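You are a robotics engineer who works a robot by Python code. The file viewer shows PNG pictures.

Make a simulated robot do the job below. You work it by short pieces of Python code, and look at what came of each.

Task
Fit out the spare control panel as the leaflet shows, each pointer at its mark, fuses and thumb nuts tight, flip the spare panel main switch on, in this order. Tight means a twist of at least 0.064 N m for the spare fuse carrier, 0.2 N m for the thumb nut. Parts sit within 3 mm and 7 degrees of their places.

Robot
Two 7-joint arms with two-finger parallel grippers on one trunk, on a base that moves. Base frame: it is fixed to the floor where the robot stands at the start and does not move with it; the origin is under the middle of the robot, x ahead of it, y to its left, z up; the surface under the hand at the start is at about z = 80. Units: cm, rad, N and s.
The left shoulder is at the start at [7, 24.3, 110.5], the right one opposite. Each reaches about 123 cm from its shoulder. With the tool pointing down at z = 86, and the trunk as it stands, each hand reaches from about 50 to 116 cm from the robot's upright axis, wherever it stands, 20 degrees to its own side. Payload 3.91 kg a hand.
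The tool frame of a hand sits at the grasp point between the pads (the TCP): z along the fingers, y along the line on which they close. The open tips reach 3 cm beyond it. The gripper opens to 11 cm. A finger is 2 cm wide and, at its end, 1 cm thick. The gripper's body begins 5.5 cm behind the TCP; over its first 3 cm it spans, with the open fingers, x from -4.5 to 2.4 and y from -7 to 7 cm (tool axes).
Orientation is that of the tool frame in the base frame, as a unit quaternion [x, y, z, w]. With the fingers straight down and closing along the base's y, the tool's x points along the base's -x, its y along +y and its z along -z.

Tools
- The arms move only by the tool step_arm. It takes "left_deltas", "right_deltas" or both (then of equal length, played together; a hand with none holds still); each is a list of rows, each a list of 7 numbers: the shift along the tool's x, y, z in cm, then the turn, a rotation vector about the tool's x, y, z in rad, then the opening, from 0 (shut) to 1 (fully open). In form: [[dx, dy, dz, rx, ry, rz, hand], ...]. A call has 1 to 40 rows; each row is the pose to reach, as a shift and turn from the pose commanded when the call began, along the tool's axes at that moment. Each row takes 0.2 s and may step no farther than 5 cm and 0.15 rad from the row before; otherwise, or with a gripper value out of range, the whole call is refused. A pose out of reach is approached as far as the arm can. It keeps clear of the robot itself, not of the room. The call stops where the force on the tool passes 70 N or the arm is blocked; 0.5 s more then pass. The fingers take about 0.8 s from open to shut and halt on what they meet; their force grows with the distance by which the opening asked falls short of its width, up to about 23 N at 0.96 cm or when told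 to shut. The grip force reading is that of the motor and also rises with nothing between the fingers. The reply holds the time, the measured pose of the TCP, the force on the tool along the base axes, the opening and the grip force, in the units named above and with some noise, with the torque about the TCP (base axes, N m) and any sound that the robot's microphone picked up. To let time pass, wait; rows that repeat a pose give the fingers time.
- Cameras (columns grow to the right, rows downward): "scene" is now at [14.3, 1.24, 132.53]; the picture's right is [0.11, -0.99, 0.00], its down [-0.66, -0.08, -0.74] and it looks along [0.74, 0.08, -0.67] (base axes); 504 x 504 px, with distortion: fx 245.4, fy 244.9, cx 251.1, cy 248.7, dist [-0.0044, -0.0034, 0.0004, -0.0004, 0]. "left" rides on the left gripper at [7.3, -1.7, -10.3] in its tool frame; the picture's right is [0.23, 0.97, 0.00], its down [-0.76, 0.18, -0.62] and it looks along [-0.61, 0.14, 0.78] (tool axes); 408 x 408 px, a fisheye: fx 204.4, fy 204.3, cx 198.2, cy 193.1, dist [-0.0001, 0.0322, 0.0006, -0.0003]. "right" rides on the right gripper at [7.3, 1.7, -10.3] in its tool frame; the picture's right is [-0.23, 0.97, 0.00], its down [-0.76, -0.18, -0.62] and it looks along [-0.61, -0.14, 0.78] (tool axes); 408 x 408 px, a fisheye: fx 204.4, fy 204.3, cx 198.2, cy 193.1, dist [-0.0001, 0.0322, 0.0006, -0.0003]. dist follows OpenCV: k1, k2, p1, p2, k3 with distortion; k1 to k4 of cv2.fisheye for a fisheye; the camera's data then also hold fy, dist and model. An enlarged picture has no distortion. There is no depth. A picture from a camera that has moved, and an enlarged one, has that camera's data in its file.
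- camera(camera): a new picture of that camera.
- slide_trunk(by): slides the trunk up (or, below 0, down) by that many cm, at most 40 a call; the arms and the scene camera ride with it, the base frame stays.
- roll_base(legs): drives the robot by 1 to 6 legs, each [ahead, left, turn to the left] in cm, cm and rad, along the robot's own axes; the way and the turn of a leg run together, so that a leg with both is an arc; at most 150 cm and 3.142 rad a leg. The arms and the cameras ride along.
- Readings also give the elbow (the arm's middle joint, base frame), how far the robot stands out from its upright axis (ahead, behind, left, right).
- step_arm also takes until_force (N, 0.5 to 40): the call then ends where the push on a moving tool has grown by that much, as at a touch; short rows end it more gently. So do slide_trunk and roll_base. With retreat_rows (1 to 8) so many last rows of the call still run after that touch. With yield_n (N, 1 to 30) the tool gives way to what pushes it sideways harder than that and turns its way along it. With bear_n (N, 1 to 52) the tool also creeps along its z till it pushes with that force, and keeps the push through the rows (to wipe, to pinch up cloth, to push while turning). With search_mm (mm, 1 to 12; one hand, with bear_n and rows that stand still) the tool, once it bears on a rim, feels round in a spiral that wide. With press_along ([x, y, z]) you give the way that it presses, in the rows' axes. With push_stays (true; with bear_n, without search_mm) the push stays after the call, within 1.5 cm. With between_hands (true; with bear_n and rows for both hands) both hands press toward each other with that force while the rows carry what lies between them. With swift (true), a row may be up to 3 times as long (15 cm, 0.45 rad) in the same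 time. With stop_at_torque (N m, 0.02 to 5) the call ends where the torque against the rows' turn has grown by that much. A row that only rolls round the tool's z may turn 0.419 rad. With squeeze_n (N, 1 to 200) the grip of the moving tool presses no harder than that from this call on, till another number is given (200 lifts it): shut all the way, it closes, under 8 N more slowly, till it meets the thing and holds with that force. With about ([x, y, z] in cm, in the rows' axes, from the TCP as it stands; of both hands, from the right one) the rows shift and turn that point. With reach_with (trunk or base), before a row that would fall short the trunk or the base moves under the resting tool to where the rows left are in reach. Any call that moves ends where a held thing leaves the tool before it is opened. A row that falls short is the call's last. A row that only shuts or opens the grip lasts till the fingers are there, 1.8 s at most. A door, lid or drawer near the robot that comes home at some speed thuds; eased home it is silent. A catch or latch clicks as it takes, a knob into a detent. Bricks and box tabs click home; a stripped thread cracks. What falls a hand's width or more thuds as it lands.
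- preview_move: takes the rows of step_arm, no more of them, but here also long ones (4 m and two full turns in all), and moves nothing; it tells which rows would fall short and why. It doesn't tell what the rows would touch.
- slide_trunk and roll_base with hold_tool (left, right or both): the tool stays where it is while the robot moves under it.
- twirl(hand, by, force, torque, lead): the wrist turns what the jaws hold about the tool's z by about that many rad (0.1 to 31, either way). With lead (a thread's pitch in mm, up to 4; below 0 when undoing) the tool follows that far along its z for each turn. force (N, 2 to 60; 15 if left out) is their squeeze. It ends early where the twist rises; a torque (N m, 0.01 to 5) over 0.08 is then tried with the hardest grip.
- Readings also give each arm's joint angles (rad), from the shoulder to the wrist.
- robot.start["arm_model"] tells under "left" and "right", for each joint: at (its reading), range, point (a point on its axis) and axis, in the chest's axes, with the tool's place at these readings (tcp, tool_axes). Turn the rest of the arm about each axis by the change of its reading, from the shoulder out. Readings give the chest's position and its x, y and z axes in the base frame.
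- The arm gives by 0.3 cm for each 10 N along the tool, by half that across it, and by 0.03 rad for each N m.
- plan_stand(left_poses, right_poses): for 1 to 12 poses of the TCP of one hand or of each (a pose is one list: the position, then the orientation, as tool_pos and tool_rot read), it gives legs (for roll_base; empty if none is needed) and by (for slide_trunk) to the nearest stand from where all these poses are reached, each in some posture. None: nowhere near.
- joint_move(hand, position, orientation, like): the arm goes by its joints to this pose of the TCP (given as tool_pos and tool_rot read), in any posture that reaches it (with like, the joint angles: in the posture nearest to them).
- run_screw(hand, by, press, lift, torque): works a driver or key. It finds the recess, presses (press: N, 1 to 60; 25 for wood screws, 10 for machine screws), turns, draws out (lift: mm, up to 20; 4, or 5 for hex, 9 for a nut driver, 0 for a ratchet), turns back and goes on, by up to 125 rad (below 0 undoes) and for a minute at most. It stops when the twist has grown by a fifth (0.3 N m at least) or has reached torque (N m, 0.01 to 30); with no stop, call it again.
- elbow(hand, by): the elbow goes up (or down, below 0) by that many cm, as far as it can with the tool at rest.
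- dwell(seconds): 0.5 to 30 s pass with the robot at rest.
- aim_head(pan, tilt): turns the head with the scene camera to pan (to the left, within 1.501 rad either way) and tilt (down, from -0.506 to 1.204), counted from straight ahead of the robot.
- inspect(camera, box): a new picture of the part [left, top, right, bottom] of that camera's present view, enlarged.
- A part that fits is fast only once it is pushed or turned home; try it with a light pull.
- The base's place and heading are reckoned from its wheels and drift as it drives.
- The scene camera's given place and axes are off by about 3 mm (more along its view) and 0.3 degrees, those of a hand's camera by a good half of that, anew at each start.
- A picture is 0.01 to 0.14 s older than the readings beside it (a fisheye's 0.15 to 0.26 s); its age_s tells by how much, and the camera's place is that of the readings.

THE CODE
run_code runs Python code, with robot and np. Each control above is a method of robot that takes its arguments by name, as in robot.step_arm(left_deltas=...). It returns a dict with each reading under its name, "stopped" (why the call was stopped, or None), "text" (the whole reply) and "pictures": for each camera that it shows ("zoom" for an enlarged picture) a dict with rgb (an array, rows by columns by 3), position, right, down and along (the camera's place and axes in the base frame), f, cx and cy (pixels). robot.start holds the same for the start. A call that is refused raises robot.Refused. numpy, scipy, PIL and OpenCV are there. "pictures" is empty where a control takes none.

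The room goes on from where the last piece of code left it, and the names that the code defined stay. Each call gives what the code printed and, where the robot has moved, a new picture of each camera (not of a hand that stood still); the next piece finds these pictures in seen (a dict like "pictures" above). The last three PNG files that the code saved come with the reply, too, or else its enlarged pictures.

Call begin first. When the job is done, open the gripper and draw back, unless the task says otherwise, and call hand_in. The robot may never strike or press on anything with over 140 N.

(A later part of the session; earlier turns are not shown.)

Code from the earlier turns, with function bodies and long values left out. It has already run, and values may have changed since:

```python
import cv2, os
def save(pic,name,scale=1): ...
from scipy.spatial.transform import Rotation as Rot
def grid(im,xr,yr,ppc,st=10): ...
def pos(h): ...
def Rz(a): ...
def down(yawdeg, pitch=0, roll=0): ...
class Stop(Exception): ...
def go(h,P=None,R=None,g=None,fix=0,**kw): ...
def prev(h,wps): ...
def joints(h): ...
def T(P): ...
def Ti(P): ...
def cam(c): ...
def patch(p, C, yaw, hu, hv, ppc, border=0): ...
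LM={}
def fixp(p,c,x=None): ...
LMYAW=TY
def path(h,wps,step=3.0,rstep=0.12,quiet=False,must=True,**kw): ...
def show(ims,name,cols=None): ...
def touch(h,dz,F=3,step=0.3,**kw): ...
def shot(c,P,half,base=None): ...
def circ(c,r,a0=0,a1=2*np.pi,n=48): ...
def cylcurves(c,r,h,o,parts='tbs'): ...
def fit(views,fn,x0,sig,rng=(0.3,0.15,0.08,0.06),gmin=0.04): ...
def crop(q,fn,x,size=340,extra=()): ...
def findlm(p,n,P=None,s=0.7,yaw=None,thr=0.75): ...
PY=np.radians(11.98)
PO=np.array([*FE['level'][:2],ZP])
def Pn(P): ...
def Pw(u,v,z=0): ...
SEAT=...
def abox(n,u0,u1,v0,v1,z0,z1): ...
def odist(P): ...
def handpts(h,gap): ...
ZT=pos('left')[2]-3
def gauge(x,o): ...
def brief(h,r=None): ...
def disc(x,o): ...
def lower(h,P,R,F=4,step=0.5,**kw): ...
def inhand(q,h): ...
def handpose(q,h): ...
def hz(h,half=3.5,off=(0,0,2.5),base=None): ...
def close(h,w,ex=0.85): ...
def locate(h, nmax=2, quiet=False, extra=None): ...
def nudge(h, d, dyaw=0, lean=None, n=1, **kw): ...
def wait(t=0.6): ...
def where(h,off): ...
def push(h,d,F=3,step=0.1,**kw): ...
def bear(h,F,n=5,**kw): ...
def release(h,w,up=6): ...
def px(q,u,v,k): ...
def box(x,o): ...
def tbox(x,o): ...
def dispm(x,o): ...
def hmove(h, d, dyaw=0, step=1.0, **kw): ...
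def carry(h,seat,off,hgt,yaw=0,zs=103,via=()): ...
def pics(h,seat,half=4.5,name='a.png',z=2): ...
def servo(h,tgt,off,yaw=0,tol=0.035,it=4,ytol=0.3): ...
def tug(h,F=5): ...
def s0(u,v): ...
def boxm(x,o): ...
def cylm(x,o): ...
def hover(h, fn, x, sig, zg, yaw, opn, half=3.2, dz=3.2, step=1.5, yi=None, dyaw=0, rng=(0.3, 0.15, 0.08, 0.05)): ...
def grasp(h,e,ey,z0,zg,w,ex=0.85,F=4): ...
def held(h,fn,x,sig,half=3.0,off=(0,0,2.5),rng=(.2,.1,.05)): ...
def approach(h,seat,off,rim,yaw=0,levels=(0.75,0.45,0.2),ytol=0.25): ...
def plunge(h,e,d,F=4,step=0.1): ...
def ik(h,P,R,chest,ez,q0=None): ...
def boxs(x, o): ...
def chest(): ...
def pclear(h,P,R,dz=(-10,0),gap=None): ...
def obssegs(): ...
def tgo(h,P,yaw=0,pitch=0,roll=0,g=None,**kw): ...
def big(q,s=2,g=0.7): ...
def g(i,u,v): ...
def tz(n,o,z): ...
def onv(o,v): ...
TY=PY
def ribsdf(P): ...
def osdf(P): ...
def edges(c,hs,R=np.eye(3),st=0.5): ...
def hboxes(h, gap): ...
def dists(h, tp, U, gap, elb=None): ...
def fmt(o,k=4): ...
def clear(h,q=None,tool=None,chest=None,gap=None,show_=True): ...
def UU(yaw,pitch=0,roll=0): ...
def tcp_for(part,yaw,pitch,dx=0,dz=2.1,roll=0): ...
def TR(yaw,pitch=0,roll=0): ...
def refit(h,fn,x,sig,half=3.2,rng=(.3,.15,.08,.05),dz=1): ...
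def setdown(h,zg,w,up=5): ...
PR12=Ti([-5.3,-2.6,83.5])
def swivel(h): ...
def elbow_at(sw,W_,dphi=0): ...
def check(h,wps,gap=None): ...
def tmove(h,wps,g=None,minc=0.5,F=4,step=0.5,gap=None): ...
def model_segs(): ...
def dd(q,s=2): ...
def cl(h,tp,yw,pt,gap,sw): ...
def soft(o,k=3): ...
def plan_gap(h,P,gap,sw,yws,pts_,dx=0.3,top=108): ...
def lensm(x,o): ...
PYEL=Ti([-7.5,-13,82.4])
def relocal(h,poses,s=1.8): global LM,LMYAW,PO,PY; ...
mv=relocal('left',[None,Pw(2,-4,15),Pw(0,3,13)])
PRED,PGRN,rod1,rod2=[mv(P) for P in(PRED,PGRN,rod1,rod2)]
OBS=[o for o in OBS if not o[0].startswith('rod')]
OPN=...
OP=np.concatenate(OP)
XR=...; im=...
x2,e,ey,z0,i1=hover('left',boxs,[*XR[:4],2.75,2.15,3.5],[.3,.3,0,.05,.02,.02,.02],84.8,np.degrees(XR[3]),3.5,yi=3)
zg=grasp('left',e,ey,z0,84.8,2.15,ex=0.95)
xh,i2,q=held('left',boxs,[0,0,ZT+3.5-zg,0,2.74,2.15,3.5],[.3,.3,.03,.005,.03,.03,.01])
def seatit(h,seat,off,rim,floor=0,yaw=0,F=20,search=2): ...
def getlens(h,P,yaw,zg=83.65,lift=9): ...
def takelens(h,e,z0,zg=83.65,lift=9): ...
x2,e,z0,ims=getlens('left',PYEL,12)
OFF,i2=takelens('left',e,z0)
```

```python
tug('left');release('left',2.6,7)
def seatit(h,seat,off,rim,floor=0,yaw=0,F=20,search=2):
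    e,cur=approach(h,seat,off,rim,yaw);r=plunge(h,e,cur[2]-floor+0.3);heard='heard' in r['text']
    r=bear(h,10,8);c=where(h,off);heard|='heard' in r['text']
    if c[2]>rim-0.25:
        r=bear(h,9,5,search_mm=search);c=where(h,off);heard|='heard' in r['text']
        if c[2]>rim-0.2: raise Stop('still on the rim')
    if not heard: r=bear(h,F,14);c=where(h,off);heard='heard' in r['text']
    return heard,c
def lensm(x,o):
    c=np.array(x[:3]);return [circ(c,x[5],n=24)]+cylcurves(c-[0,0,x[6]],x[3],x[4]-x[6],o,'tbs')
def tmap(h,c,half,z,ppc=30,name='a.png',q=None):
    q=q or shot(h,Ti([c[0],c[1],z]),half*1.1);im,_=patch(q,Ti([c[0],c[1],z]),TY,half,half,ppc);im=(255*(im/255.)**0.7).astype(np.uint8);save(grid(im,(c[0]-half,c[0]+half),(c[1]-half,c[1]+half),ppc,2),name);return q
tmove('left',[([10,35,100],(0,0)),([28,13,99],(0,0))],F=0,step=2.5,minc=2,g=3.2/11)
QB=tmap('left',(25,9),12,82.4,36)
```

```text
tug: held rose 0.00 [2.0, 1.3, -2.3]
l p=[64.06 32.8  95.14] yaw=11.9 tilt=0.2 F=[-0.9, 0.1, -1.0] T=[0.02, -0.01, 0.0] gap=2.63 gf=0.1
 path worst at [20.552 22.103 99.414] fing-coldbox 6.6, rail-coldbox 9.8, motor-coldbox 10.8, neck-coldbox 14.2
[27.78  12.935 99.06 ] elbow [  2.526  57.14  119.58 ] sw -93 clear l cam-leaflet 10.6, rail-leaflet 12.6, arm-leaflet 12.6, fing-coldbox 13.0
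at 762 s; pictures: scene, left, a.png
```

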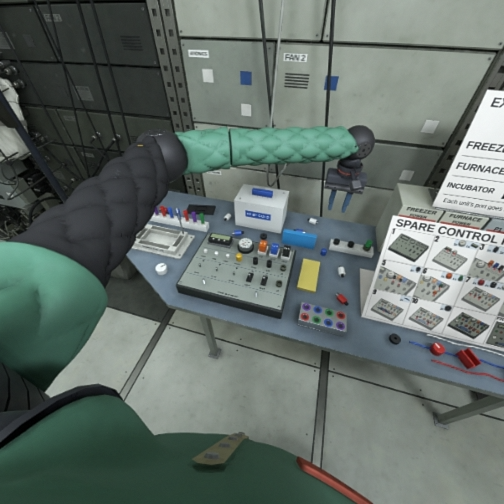

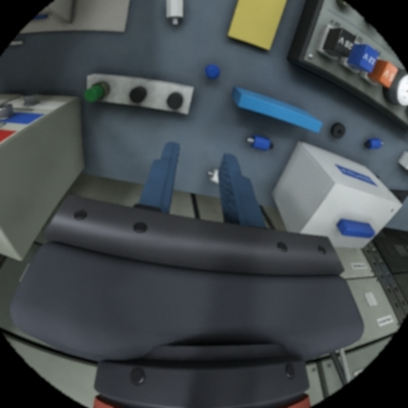

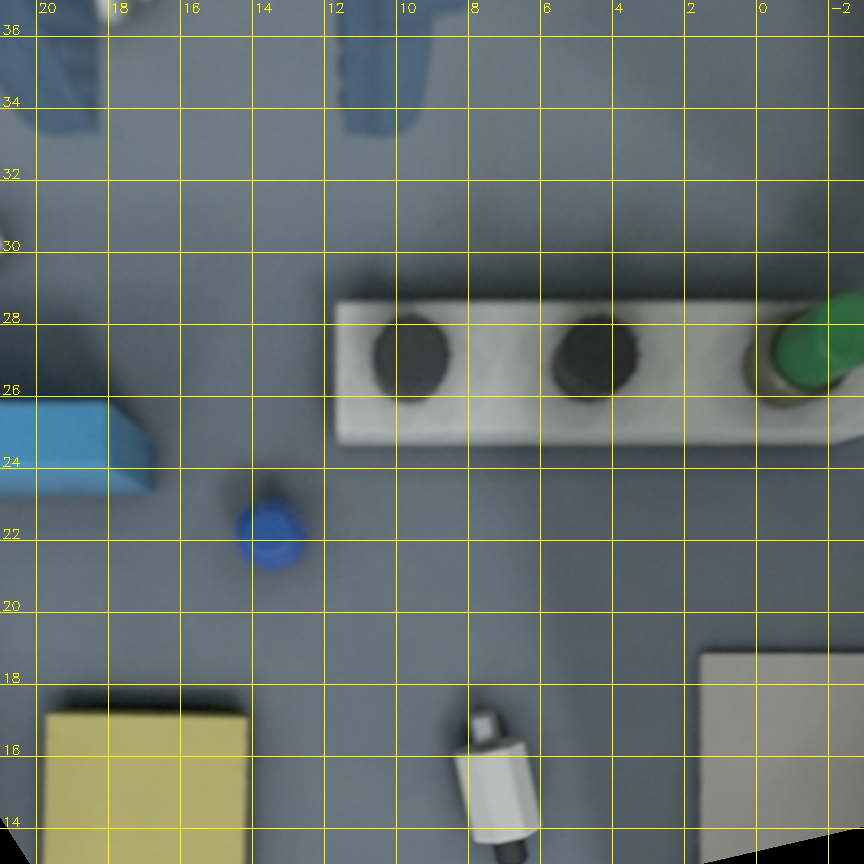

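```python
x2,e,z0,ims=getlens('left',Ti([22.2,13.5,82.4]),27)
OFF,i2=takelens('left',e,z0);show(ims+[i2],'b.png')
carry('left',SEAT['link'],OFF,2.4,zs=99)
hd,c=seatit('left',SEAT['link'],OFF,1.3,F=16)
pics('left',SEAT['link'],4)
if hd:
    tug('left');release('left',2.6,7)
    tmove('left',[([10,50,104],(0,0)),([30,86,104],(0,0))],F=0,step=2.5,minc=2,g=3.2/11);joints('left')
    QB=tmap('left',(28,88),14,82.4,32,'c.png')
```

```text
clear l cam-leaflet 7.5, arm-leaflet 9.2, rail-coldbox 10.1, wrist-leaflet 11.3
fit [84.063  9.382 82.42   0.983  2.361  0.876  0.4  ] n=106/116 med=0.007 table [22.218 13.495 82.42 ]
clear l cam-leaflet 7.8, arm-leaflet 9.5, rail-coldbox 10.3, wrist-leaflet 10.4
hover fit [84.218  9.4   82.42   0.997  2.376  0.608  0.4  ] n=116/116 med=0.007 err [0.116 0.106] yaw 0.00 z 86.56350074966488
l p=[84.13  9.42 83.62] yaw=27.1 tilt=0.2 F=[-0.4, 0.2, -0.7] T=[-0.02, 0.02, -0.01] gap=1.89 gf=18.1
held [-0.059  0.018 -1.192  0.952  2.371  0.626  0.4  ] n=63/116 med=0.013
-3.593333333333348
l p=[63.27 36.67 91.06] yaw=12.2 tilt=0.2 F=[-0.3, -0.1, 0.5] T=[0.03, 0.0, -0.02] gap=1.89 gf=18.2
clear l motor-coldbox 15.0, rail-rod2 16.4, neck-coldbox 17.0, fing-coldbox 18.4
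 n=10 err [-0.13   0.063] above rim 1.50 yaw -0.06 lean [0.058 0.19 ]
 n=10 err [-0.03   0.051] above rim 0.66 yaw -0.05 lean [0.048 0.182]
 n=10 err [ 0.021 -0.032] above rim 0.52 yaw -0.06 lean [0.072 0.177]
 n=10 err [-0.076 -0.04 ] above rim 0.12 yaw -0.05 lean [0.054 0.182]
l p=[63.15 36.68 88.03] yaw=12.3 tilt=0.1 F=[2.0, 1.1, 0.9] T=[0.0, 0.01, 0.0] gap=1.89 gf=18.0 | heard: snap / stopped in row 18 (left hand): the force on the tool changed by as much as was asked
l p=[63.15 36.67 88.02] yaw=12.3 tilt=0.2 F=[0.1, 1.4, 10.5] T=[0.03, 0.01, 0.03] gap=1.89 gf=18.7
 part at [ 6.399  4.409 -0.066] n 8 yaw 0.13 F [-0.7, 2.2, 11.8]
 tug: held rose 0.00 [-0.2, 1.5, -2.2]
l p=[63.05 36.75 95.07] yaw=12.3 tilt=0.2 F=[-0.1, 0.5, 0.3] T=[-0.01, 0.03, -0.04] gap=2.58 gf=0.0
 path worst at [ 17.143  62.857 104.   ] fing-rod2 6.5, rail-rod2 14.9, motor-rod2 15.5, neck-rod2 17.6
[ 30.481  85.935 103.94 ] elbow [-20.347  89.298 123.07 ] sw -92 clear l motor-wall 13.0, wrist-wall 13.1, neck-wall 14.0, rail-wall 15.1
left [1.494, 1.077, -1.482, 1.213, 1.529, -1.569, 0.14] elbow [26.69, 74.7, 123.07] chest [6.08, -0.96, 125.17] base [5.16, -1.22, 0.202]
at 804 s; pictures: scene, left, b.png, a.png, c.png
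```

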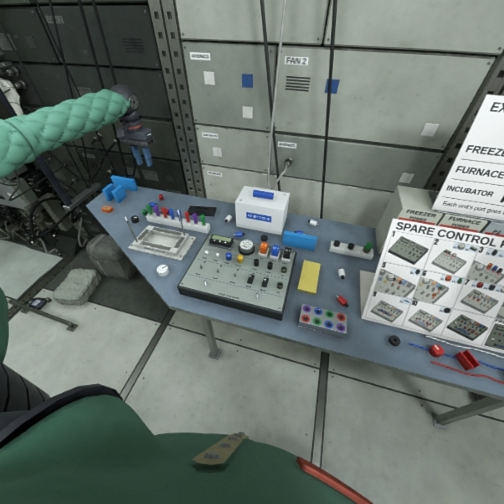

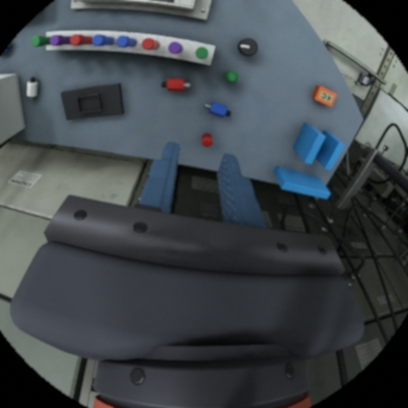

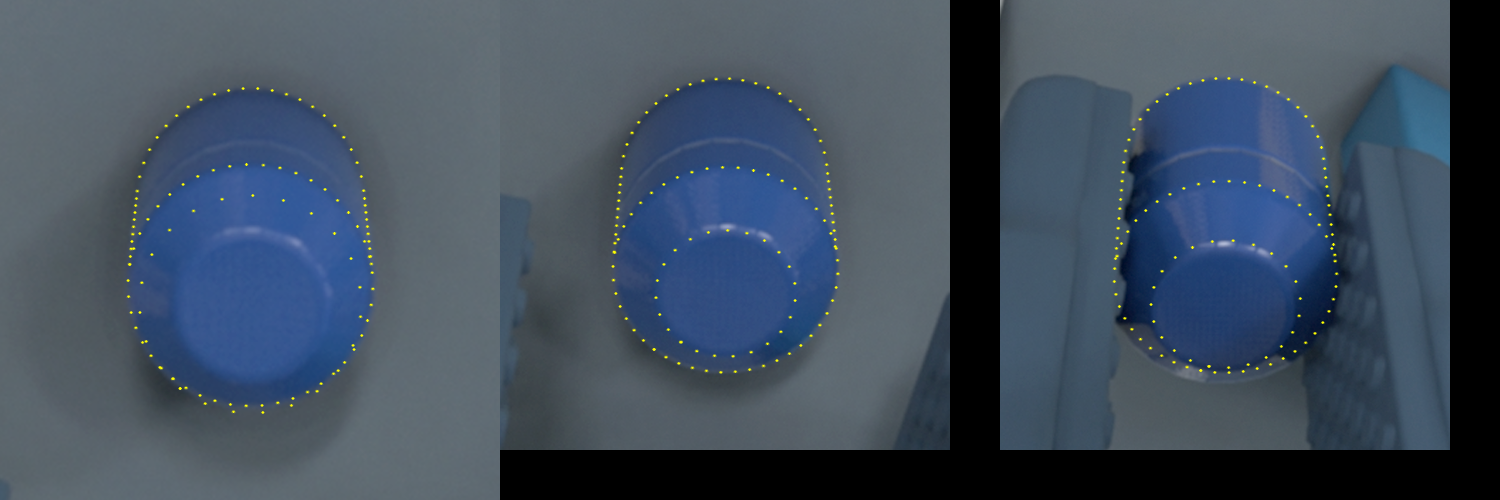

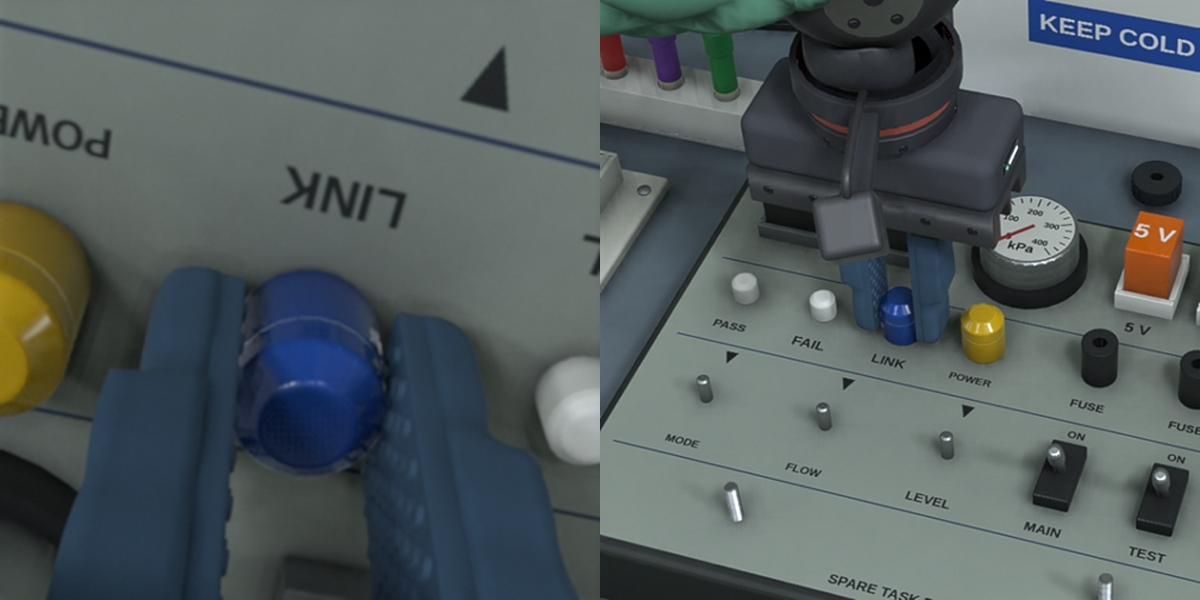

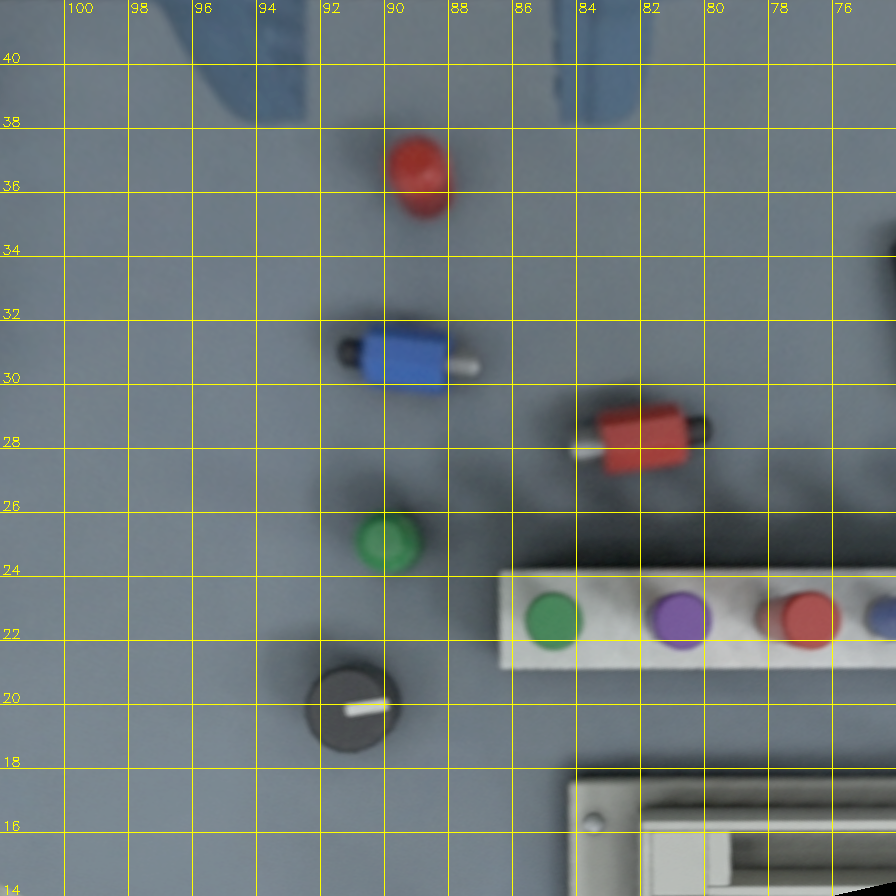

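```python
OBS.append(abox('vials',21.5,23.8,55,85.8,80,88));OBS.append(abox('blueL',32,44,102,116,80,87))
OC=np.array([o[1] for o in OBS]);OH=np.array([o[2] for o in OBS]);OR=np.array([Rot.from_rotvec([0,o[3],0]).as_matrix() for o in OBS]);ON=[o[0] for o in OBS]+['rib']
prev('left',[(Ti([36.8,89,92]),TR(0)),(Ti([36.8,89,83.6]),TR(0))]);check('left',[(Ti([36.8,89,92]),TR(0)),(Ti([36.8,89,83.6]),TR(0))])
x2,e,z0,ims=getlens('left',Ti([36.8,89.0,82.4]),12);joints('left')
OFF,i2=takelens('left',e,z0);show(ims+[i2],'b.png')
carry('left',SEAT['fail'],OFF,2.4,zs=103)
hd,c=seatit('left',SEAT['fail'],OFF,1.3,F=16)
pics('left',SEAT['fail'],4)
if hd: tug('left');release('left',2.6,7)
```

```text
every row is in reach
 path worst at [36.8 89.  92. ] motor-wall 6.7, wrist-wall 6.7, neck-wall 7.7, rail-wall 8.7
clear l motor-wall 6.9, wrist-wall 6.9, neck-wall 7.9, rail-wall 9.0
fit [82.675 86.272 82.42   0.993  2.337  0.835  0.4  ] n=106/116 med=0.004 table [36.82  88.997 82.42 ]
clear l motor-wall 6.6, wrist-wall 6.7, neck-wall 7.7, rail-wall 8.7
hover fit [82.935 86.247 82.42   0.989  2.322  0.641  0.4  ] n=114/116 med=0.004 err [ 0.087 -0.065] yaw 0.00 z 86.50530378547354
left [1.321, 0.86, -1.501, 0.787, 1.543, -1.363, -0.066] elbow [36.02, 69.16, 115.63] chest [6.19, -0.78, 125.34] base [5.16, -1.22, 0.202]
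l p=[82.8  86.24 83.64] yaw=12.1 tilt=0.1 F=[0.8, 0.6, 1.1] T=[-0.01, 0.04, -0.04] gap=1.89 gf=18.6
held [ 0.019 -0.013 -1.188  1.007  2.318  0.603  0.4  ] n=63/116 med=0.007
-3.603333333333339
l p=[62.23 40.87 90.83] yaw=12.1 tilt=0.1 F=[-0.1, 0.0, -0.1] T=[-0.04, 0.01, 0.0] gap=1.89 gf=18.3
clear l rail-rod2 12.5, fing-vials 13.6, motor-vials 13.7, motor-rod2 15.4
 n=11 err [-0.046 -0.195] above rim 1.35 yaw 0.05 lean [0.024 0.027]
 n=10 err [ 0.015 -0.065] above rim 0.73 yaw 0.04 lean [0.027 0.004]
 n=10 err [-0.038  0.042] above rim 0.37 yaw 0.04 lean [-0.023  0.003]
 n=10 err [-0.05   0.006] above rim 0.24 yaw 0.04 lean [-0.025 -0.005]
l p=[62.19 40.62 88.34] yaw=12.2 tilt=0.2 F=[-1.8, -1.2, 2.5] T=[-0.07, 0.0, -0.02] gap=1.89 gf=18.1 | heard: snap / stopped in row 19 (left hand): the force on the tool changed by as much as was asked
l p=[62.19 40.61 88.34] yaw=12.2 tilt=0.1 F=[-4.8, -0.7, 9.1] T=[-0.06, 0.04, -0.02] gap=1.89 gf=18.8
 part at [6.394 8.397 0.06 ] n 7 yaw -0.05 F [-3.2, 0.0, 8.3]
 tug: held rose 0.00 [0.3, -2.4, -0.1]
l p=[62.38 40.77 95.36] yaw=12.1 tilt=0.2 F=[0.4, 0.0, 0.1] T=[-0.03, 0.0, 0.01] gap=2.59 gf=0.0
at 844 s; pictures: scene, left, b.png, a.png
```

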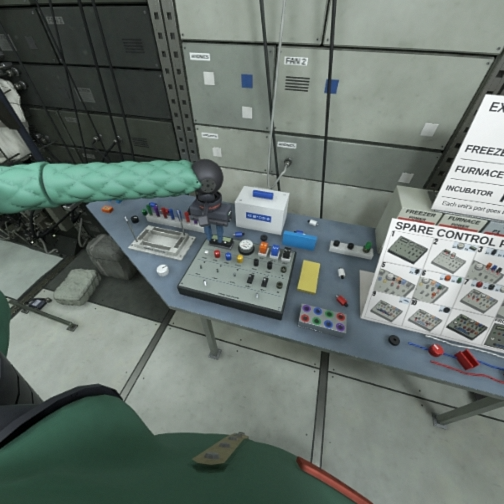

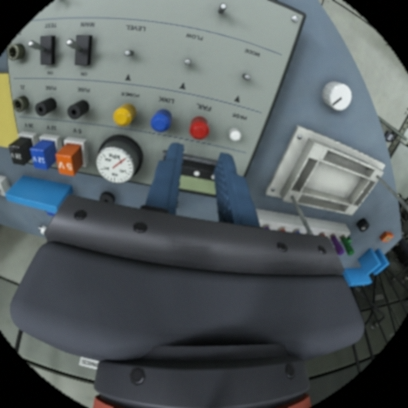

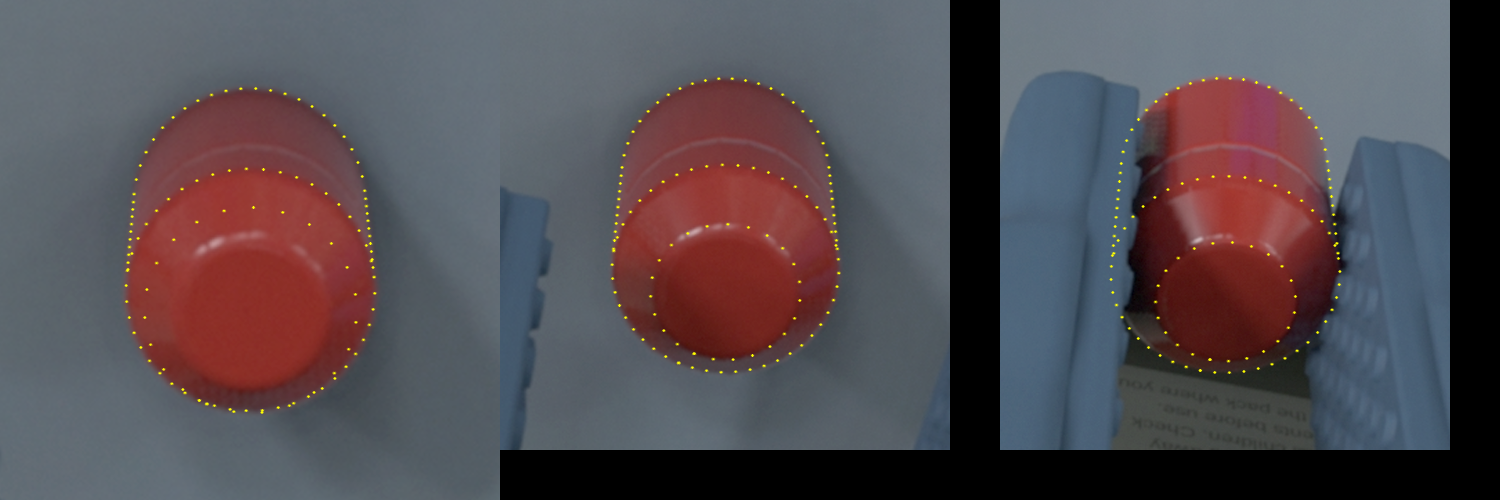

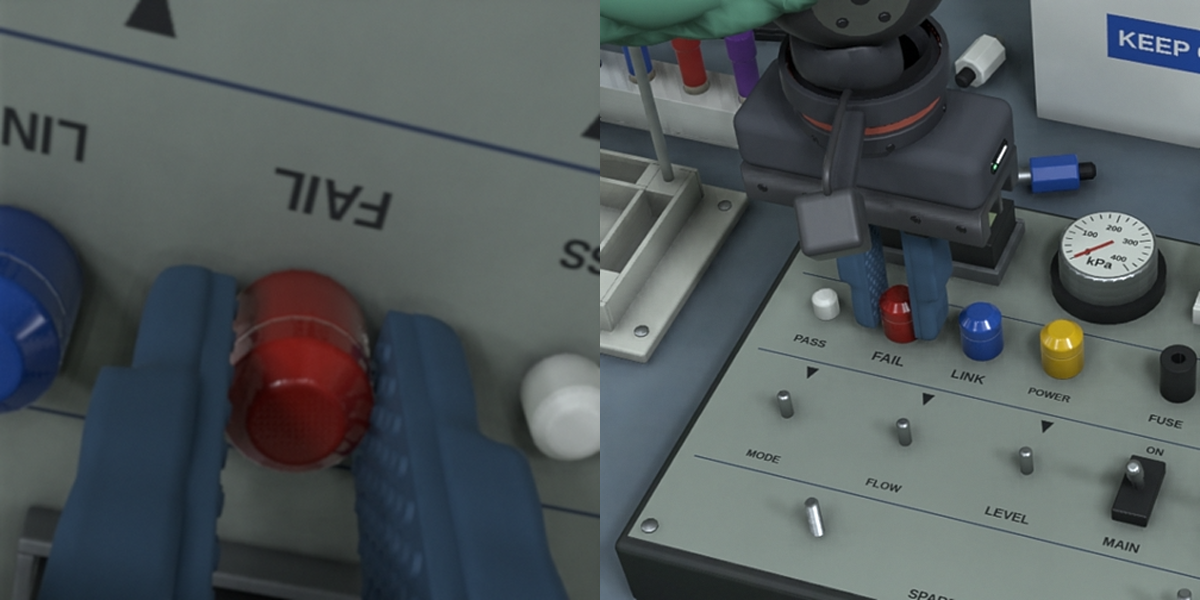

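```python
tmove('left',[([8,47,103],(0,0)),([25.1,89.9,103],(30,0))],F=0,step=2.5,minc=2,g=3.2/11)
if check('left',[(Ti([25.1,89.9,83.6]),TR(30))])<1.2: raise Stop('tight')
x2,e,z0,ims=getlens('left',Ti([25.1,89.9,82.4]),42)
OFF,i2=takelens('left',e,z0);show(ims+[i2],'b.png')
carry('left',SEAT['pass'],OFF,2.4,zs=103)
hd,c=seatit('left',SEAT['pass'],OFF,1.3,F=16)
pics('left',SEAT['pass'],4)
if hd: tug('left');release('left',2.6,7)
```

```text
path worst at [ 16.004  67.081 103.   ] fing-rod2 5.5, rail-rod2 13.9, motor-rod2 14.4, neck-rod2 16.5
[ 24.978  89.822 102.76 ] elbow [-25.465  92.449 122.87 ] sw -91 clear l fing-vials 11.9, rail-wall 18.1, motor-wall 18.3, wrist-wall 18.5
 path worst at [25.1 89.9 83.6] rail-vials 1.3, fing-vials 2.1, neck-vials 4.8, cam-vials 5.7
clear l fing-vials 2.2, rail-vials 9.1, motor-vials 11.0, neck-vials 12.3
fit [71.076 84.75  82.42   0.993  2.353  0.874  0.4  ] n=106/116 med=0.007 table [25.158 89.916 82.42 ]
clear l fing-vials 2.1, rail-vials 4.0, motor-vials 7.0, neck-vials 7.3
hover fit [71.019 84.692 82.42   0.986  2.316  0.643  0.4  ] n=116/116 med=0.006 err [0.054 0.068] yaw 0.00 z 86.39267139415571
l p=[71.12 84.78 83.62] yaw=42.3 tilt=0.2 F=[0.6, 0.4, 0.0] T=[0.01, -0.03, 0.0] gap=1.93 gf=18.1
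held [ 0.031  0.016 -1.216  0.998  2.355  0.615  0.4  ] n=63/116 med=0.006
-3.6166666666666742
l p=[61.39 44.51 90.78] yaw=11.9 tilt=0.2 F=[-0.1, -0.3, -0.2] T=[0.03, 0.02, 0.01] gap=1.93 gf=18.4
clear l rail-rod2 9.4, motor-rod2 11.9, fing-rod2 12.6, fing-vials 13.5
 n=10 err [-0.002 -0.128] above rim 1.35 yaw 0.23 lean [ 0.054 -0.229]
 n=9 err [ 0.083 -0.035] above rim 0.62 yaw 0.22 lean [ 0.024 -0.24 ]
 n=9 err [-0.037 -0.027] above rim 0.58 yaw 0.22 lean [ 0.018 -0.243]
 n=8 err [-0.058  0.043] above rim 0.11 yaw 0.22 lean [ 0.043 -0.236]
l p=[61.51 44.59 88.12] yaw=11.9 tilt=0.3 F=[3.0, 0.7, 2.1] T=[-0.02, -0.08, -0.03] gap=1.93 gf=18.0 | heard: snap / stopped in row 18 (left hand): the force on the tool changed by as much as was asked
l p=[61.51 44.59 88.12] yaw=11.9 tilt=0.3 F=[-0.1, 1.9, 12.9] T=[0.01, -0.01, -0.02] gap=1.93 gf=18.6
 part at [ 6.456 12.419 -0.061] n 14 yaw -0.20 F [0.0, 0.9, 11.2]
 tug: held rose 0.00 [2.3, -0.5, -2.6]
l p=[61.24 44.61 95.28] yaw=11.9 tilt=0.2 F=[-0.5, 1.3, -0.4] T=[0.02, -0.02, -0.04] gap=2.58 gf=0.0
at 888 s; pictures: scene, left, b.png, a.png
```

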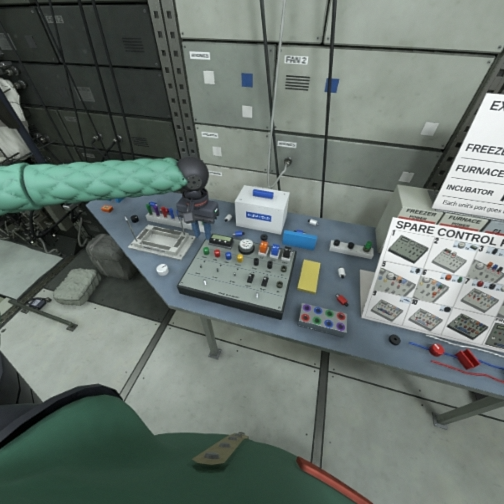

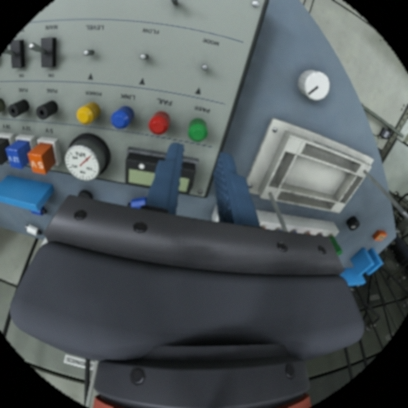

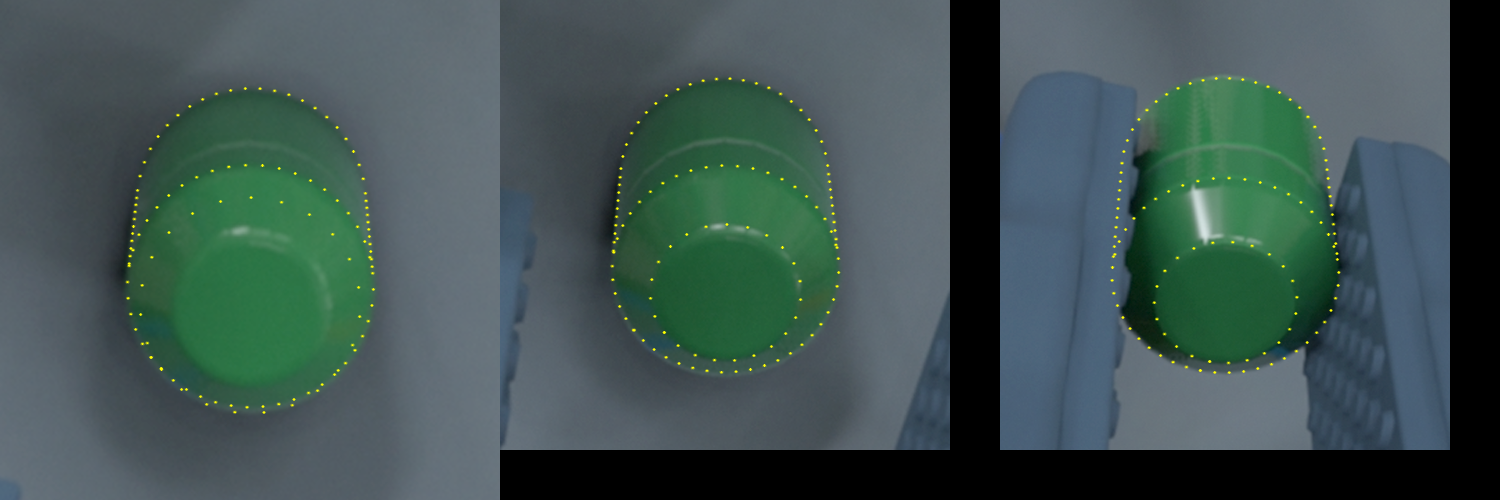

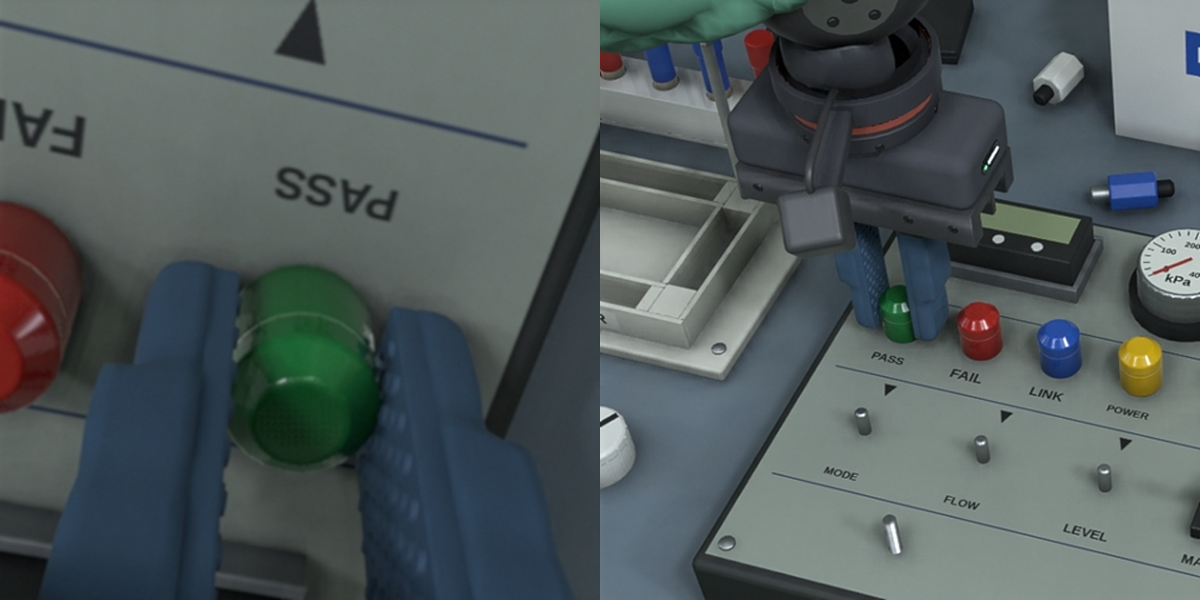

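```python
tmove('left',[([8,47,101],(0,0)),([22,12,101],(0,0)),([25,8,93],(0,0))],F=0,step=2.5,minc=2,g=3.4/11)
b_=fixp(cam('left'),'left');FV=[shot('left',Ti([26.8,7,83]),5,b_),shot('left',Ti([26.8,1,83]),5,b_)]
tmove('left',[([31,7,93],(0,0))],F=0,step=1.5,minc=2)
b_=fixp(cam('left'),'left');FV+=[shot('left',Ti([26.8,7,83]),5,b_),shot('left',Ti([26.8,1,83]),5,b_)]
tmove('left',[([27,14,94],(-70,0))],F=0,step=1.5,minc=2)
b_=fixp(cam('left'),'left');FV+=[shot('left',Ti([26.8,5,83]),7,b_),shot('scene',Ti([26.8,4.5,83]),8)]
show([cv2.resize(big(q,1),(540,540),interpolation=cv2.INTER_CUBIC) for q in FV],'a.png',3)
ims=[];XF=[]
for v in(9.7,4.7):
    x,s=fit([FV[0],FV[2],FV[4]],cylm,[*Ti([26.8,v,84.1]),1.05,1.6],[.3,.3,.3,.05,.2]);XF.append(x);print(T(x[:3]),x[3:],s);ims+=[crop(q,cylm,x,330) for q in(FV[0],FV[2],FV[4],FV[5])]
show(ims,'b.png',4)
```

```text
path worst at [25.  8. 93.] cam-leaflet 4.4, arm-leaflet 6.1, rail-leaflet 8.3, neck-leaflet 9.2
[25.088  8.007 93.01 ] elbow [  2.925  53.242 115.01 ] sw -95 clear l cam-leaflet 4.5, arm-leaflet 6.2, rail-leaflet 8.4, neck-leaflet 9.3
 path worst at [26.074  7.839 93.008] cam-leaflet 4.6, arm-leaflet 6.5, rail-rack 8.2, neck-leaflet 10.0
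[31.082  6.96  93.07 ] elbow [  3.384  49.526 115.54 ] sw -95 clear l rail-rack 7.3, cam-leaflet 7.4, fing-rack 9.7, arm-leaflet 9.9
 path worst at [30.827  7.4   93.128] cam-leaflet 7.6, rail-rack 7.6, arm-leaflet 10.0, fing-rack 10.1
[27.301 14.049 93.89 ] elbow [  2.012  57.852 117.23 ] sw -92 clear l cam-coldbox 11.0, rail-coldbox 11.3, arm-coldbox 12.7, fing-coldbox 12.9
[26.945  9.69  83.64 ] [1.061 1.336] n=209/276 med=0.017
[26.94   4.64  83.759] [1.04  1.486] n=158/276 med=0.016
at 898 s; pictures: scene, left, a.png, b.png
```

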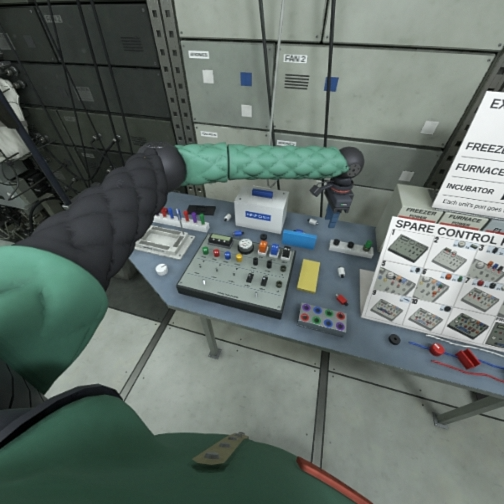

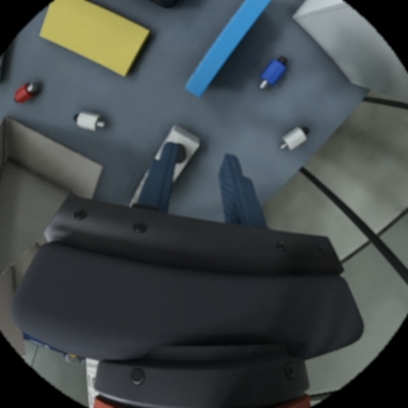

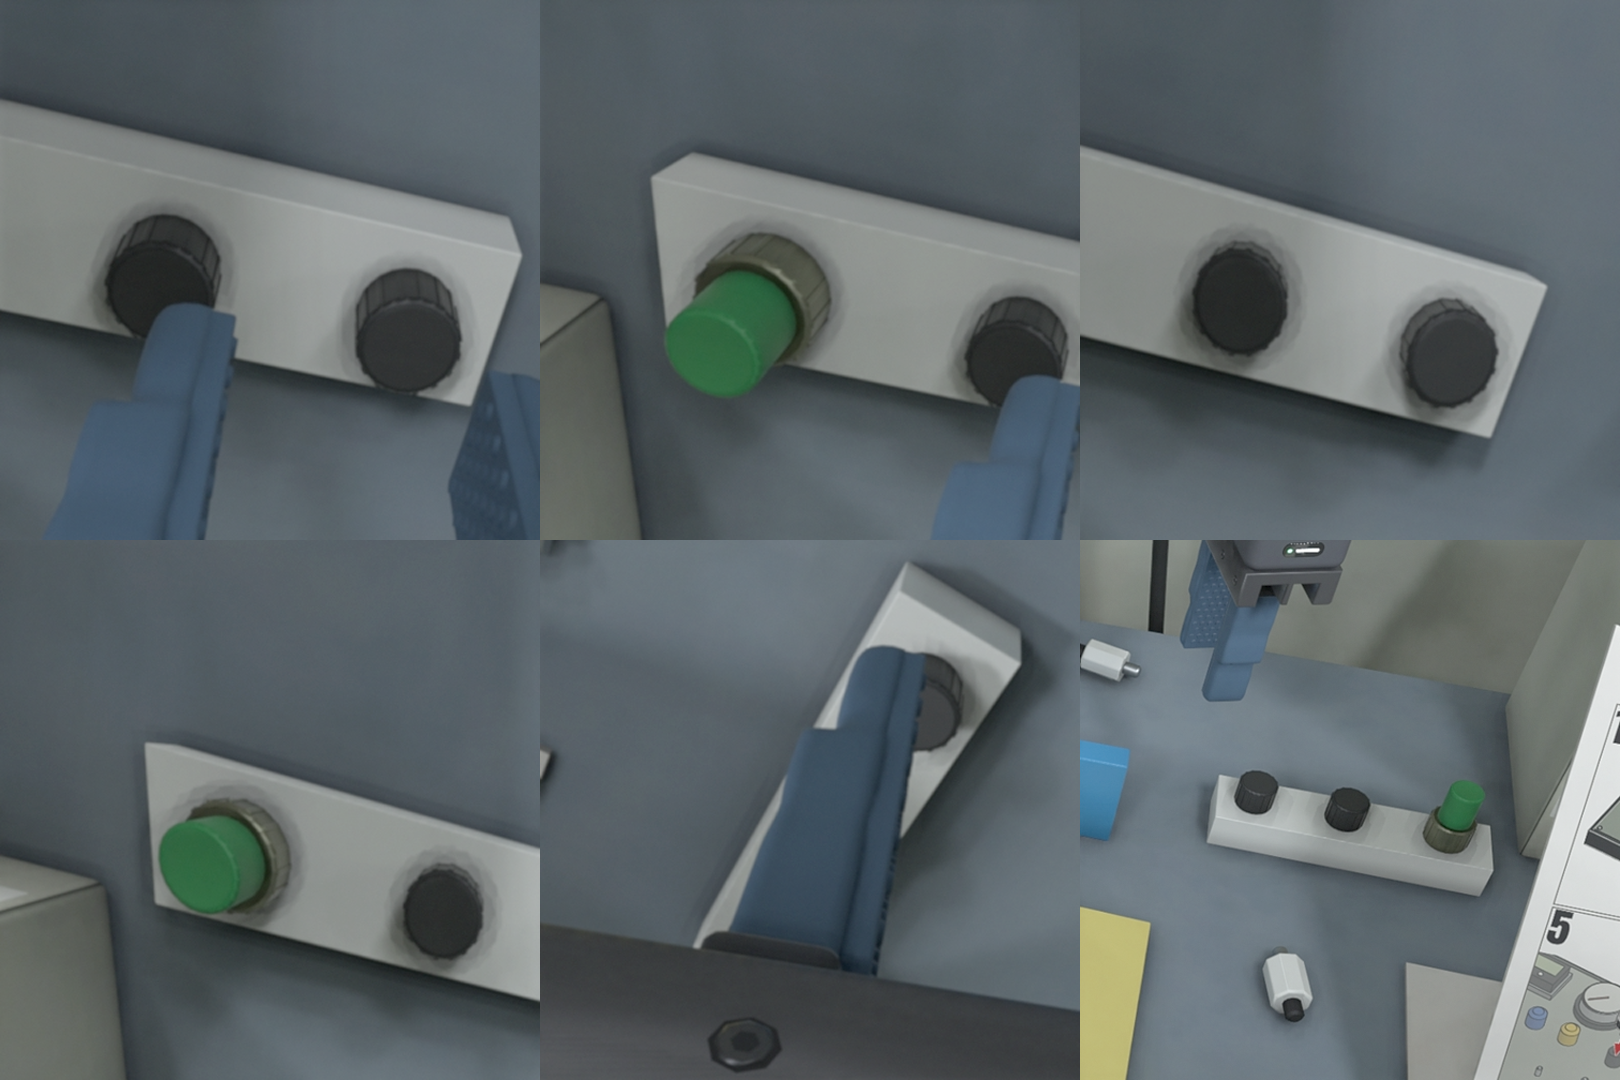

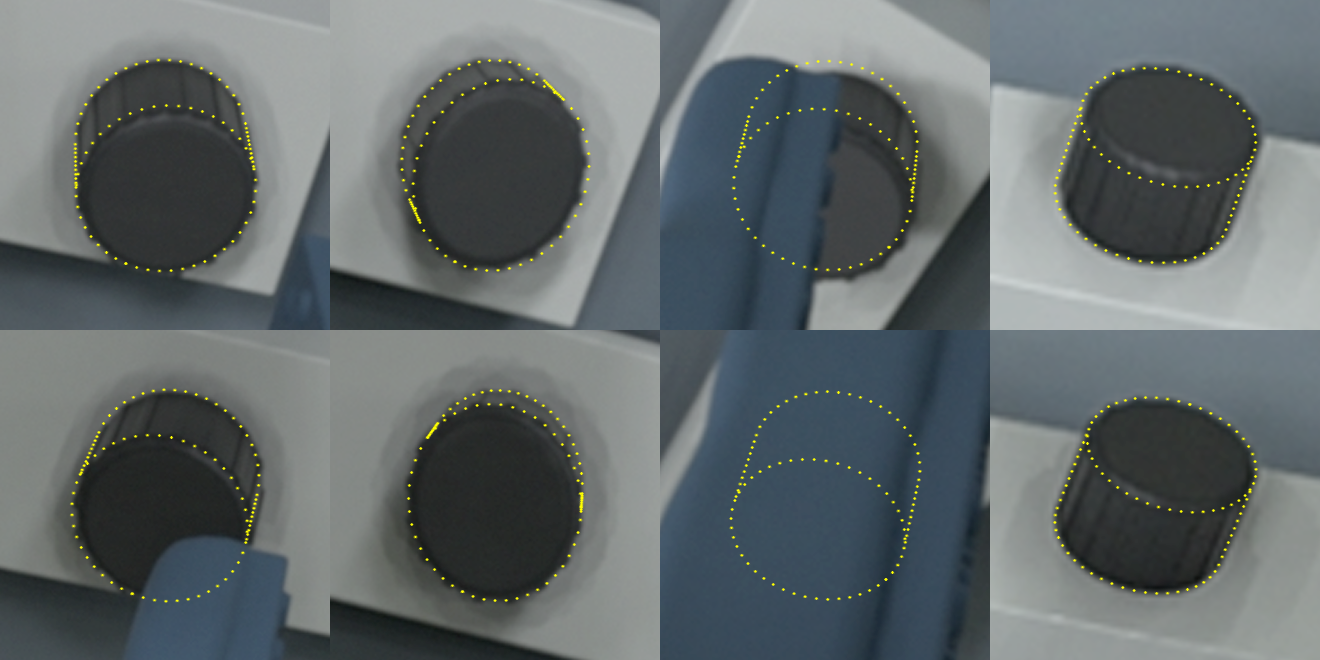

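```python
R=TR(0);PF=XF[0][:2]
path('left',[([*PF,92],R,0.0),([*PF,88],R)],step=1.5,quiet=True);wait();clear('left')
zs=[]
for i in range(2):
    r=touch('left',2,2.5,0.1);wait();zs.append(pos('left')[2]-3);zs.append(handpose(fixp(cam('left'),'left'),'left')[0][2]-3);hmove('left',[0,0,0.8])
print(zs);ZF=float(np.mean(zs))
def cyls(x,o): return cylcurves(np.array(x[:3]),x[3],x[4],o,'fbs')
x2,e,ey,z0,i1=hover('left',cyls,[*PF,ZF,1.03,1.5],[.3,.3,0,.03,.03],ZF+1.7,np.degrees(TY),3.2,half=2.6,dz=2.4)
zg=grasp('left',e,0,z0,ZF+1.7,2.0,ex=0.9)
xh,i2,q=held('left',cyls,[0,0,ZF-zg,1.03,1.5],[.3,.3,.0,.03,.05],half=2.4)
r=hmove('left',[0,0,5],step=0.3,until_force=5);brief('left',r);wait()
sq=shot('scene',pos('left')+[0,0,-3],3.2)
show([i1,i2,cv2.resize(big(hz('left',3,(0,0,3.5)),1),(450,450)),cv2.resize(big(sq,1),(450,450))],'a.png')
```

```text
clear l cam-leaflet 7.7, arm-leaflet 9.0, rail-rack 9.8, wrist-leaflet 10.4
l p=[89.36  6.47 86.82] yaw=11.8 tilt=0.1 F=[0.2, -0.7, -0.6] T=[0.01, -0.01, 0.0] gap=0.00 gf=18.7 | stopped in row 15 (left hand): the force on the tool changed by as much as was asked
l p=[89.31  6.47 86.71] yaw=11.8 tilt=0.1 F=[0.9, -0.5, 0.2] T=[0.02, -0.02, 0.02] gap=0.00 gf=17.6 | stopped in row 11 (left hand): the force on the tool changed by as much as was asked
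[np.float64(83.82), np.float64(83.79683331799161), np.float64(83.81), np.float64(83.85218270515422)]
clear l cam-leaflet 7.9, arm-leaflet 9.3, rail-rack 10.1, wrist-leaflet 10.8
hover fit [89.418  6.646 83.82   1.062  1.263] n=68/68 med=0.005 err [0.035 0.02 ] yaw 0.00 z 87.9419537207738
l p=[89.65  6.65 85.65] yaw=12.3 tilt=0.1 F=[-0.4, 0.1, -0.5] T=[-0.03, 0.0, 0.02] gap=1.98 gf=19.8
held [-0.03  -0.011 -1.743  1.025  1.455] n=27/68 med=0.003
l p=[89.41  6.56 90.68] yaw=12.3 tilt=0.1 F=[-0.1, -0.2, 0.2] T=[0.0, 0.02, 0.04] gap=1.98 gf=20.7
at 921 s; pictures: scene, left, a.png
```

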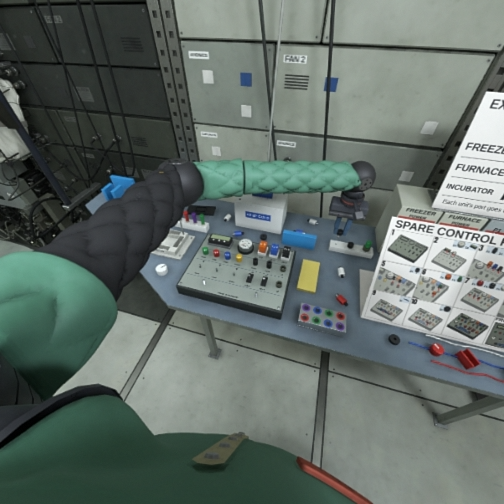

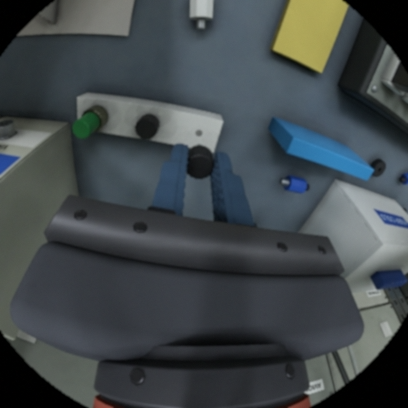

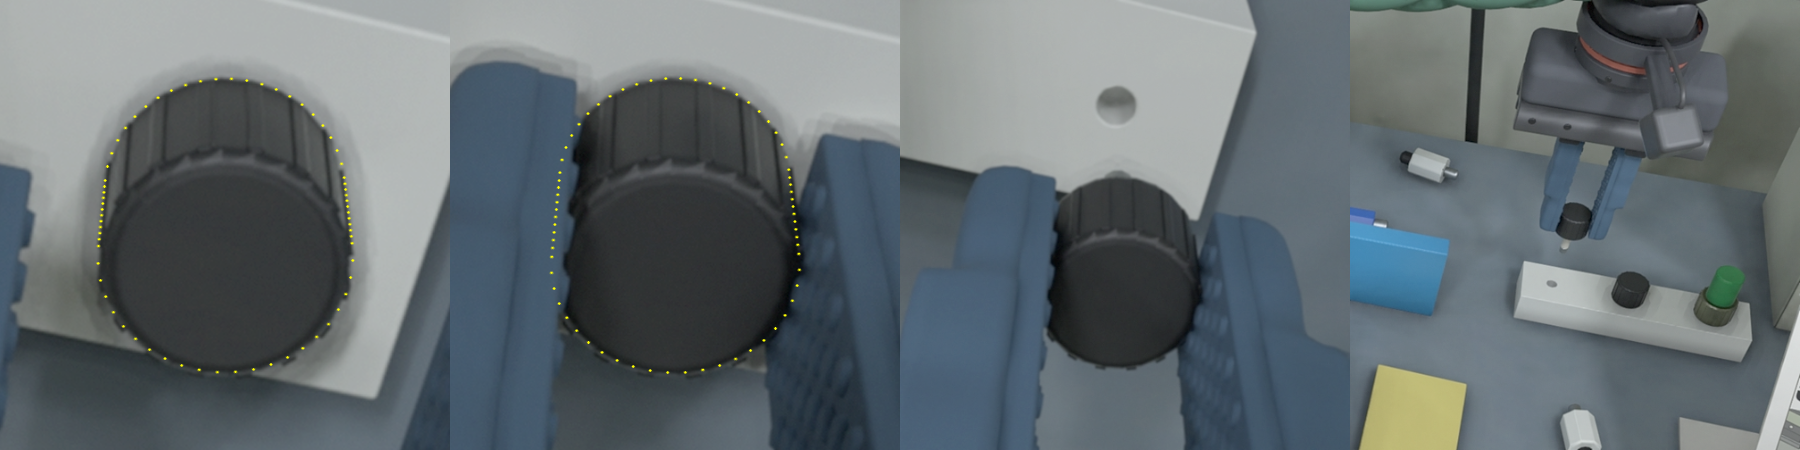

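```python
OFF=np.array([-0.03,0,-5.25])
carry('left',SEAT['fuse1'],OFF,3.3,zs=100)
e,cur=approach('left',SEAT['fuse1'],OFF,2.2)
pics('left',SEAT['fuse1'],3,'b.png',z=3)
r=plunge('left',e,cur[2]-0.0,F=3);c=where('left',OFF)
pics('left',SEAT['fuse1'],3,z=3)
```

```text
l p=[65.23 27.23 93.42] yaw=12.5 tilt=0.5 F=[-0.2, 0.7, 0.3] T=[-0.02, 0.01, 0.01] gap=1.98 gf=20.2
clear l motor-coldbox 15.3, rail-coldbox 17.2, neck-coldbox 17.9, fing-coldbox 18.4
 n=12 err [-0.002  0.053] above rim 1.41 yaw -0.29 lean [0.138 0.348]
 n=12 err [ 0.008 -0.032] above rim 0.80 yaw 0.21 lean [0.199 0.303]
 n=12 err [0.062 0.015] above rim 0.40 yaw 0.21 lean [0.191 0.298]
 n=11 err [-0.008  0.01 ] above rim 0.25 yaw 0.21 lean [0.219 0.304]
l p=[65.36 27.3  91.58] yaw=11.9 tilt=0.4 F=[0.2, -0.2, -1.1] T=[-0.01, -0.02, -0.01] gap=1.98 gf=20.0 | stopped in row 10 (left hand): the force on the tool changed by as much as was asked
 part at [ 6.392 -5.214  1.71 ] n 12 yaw -0.21 F [-0.2, 0.4, 0.4]
at 934 s; pictures: scene, left, b.png, a.png
```

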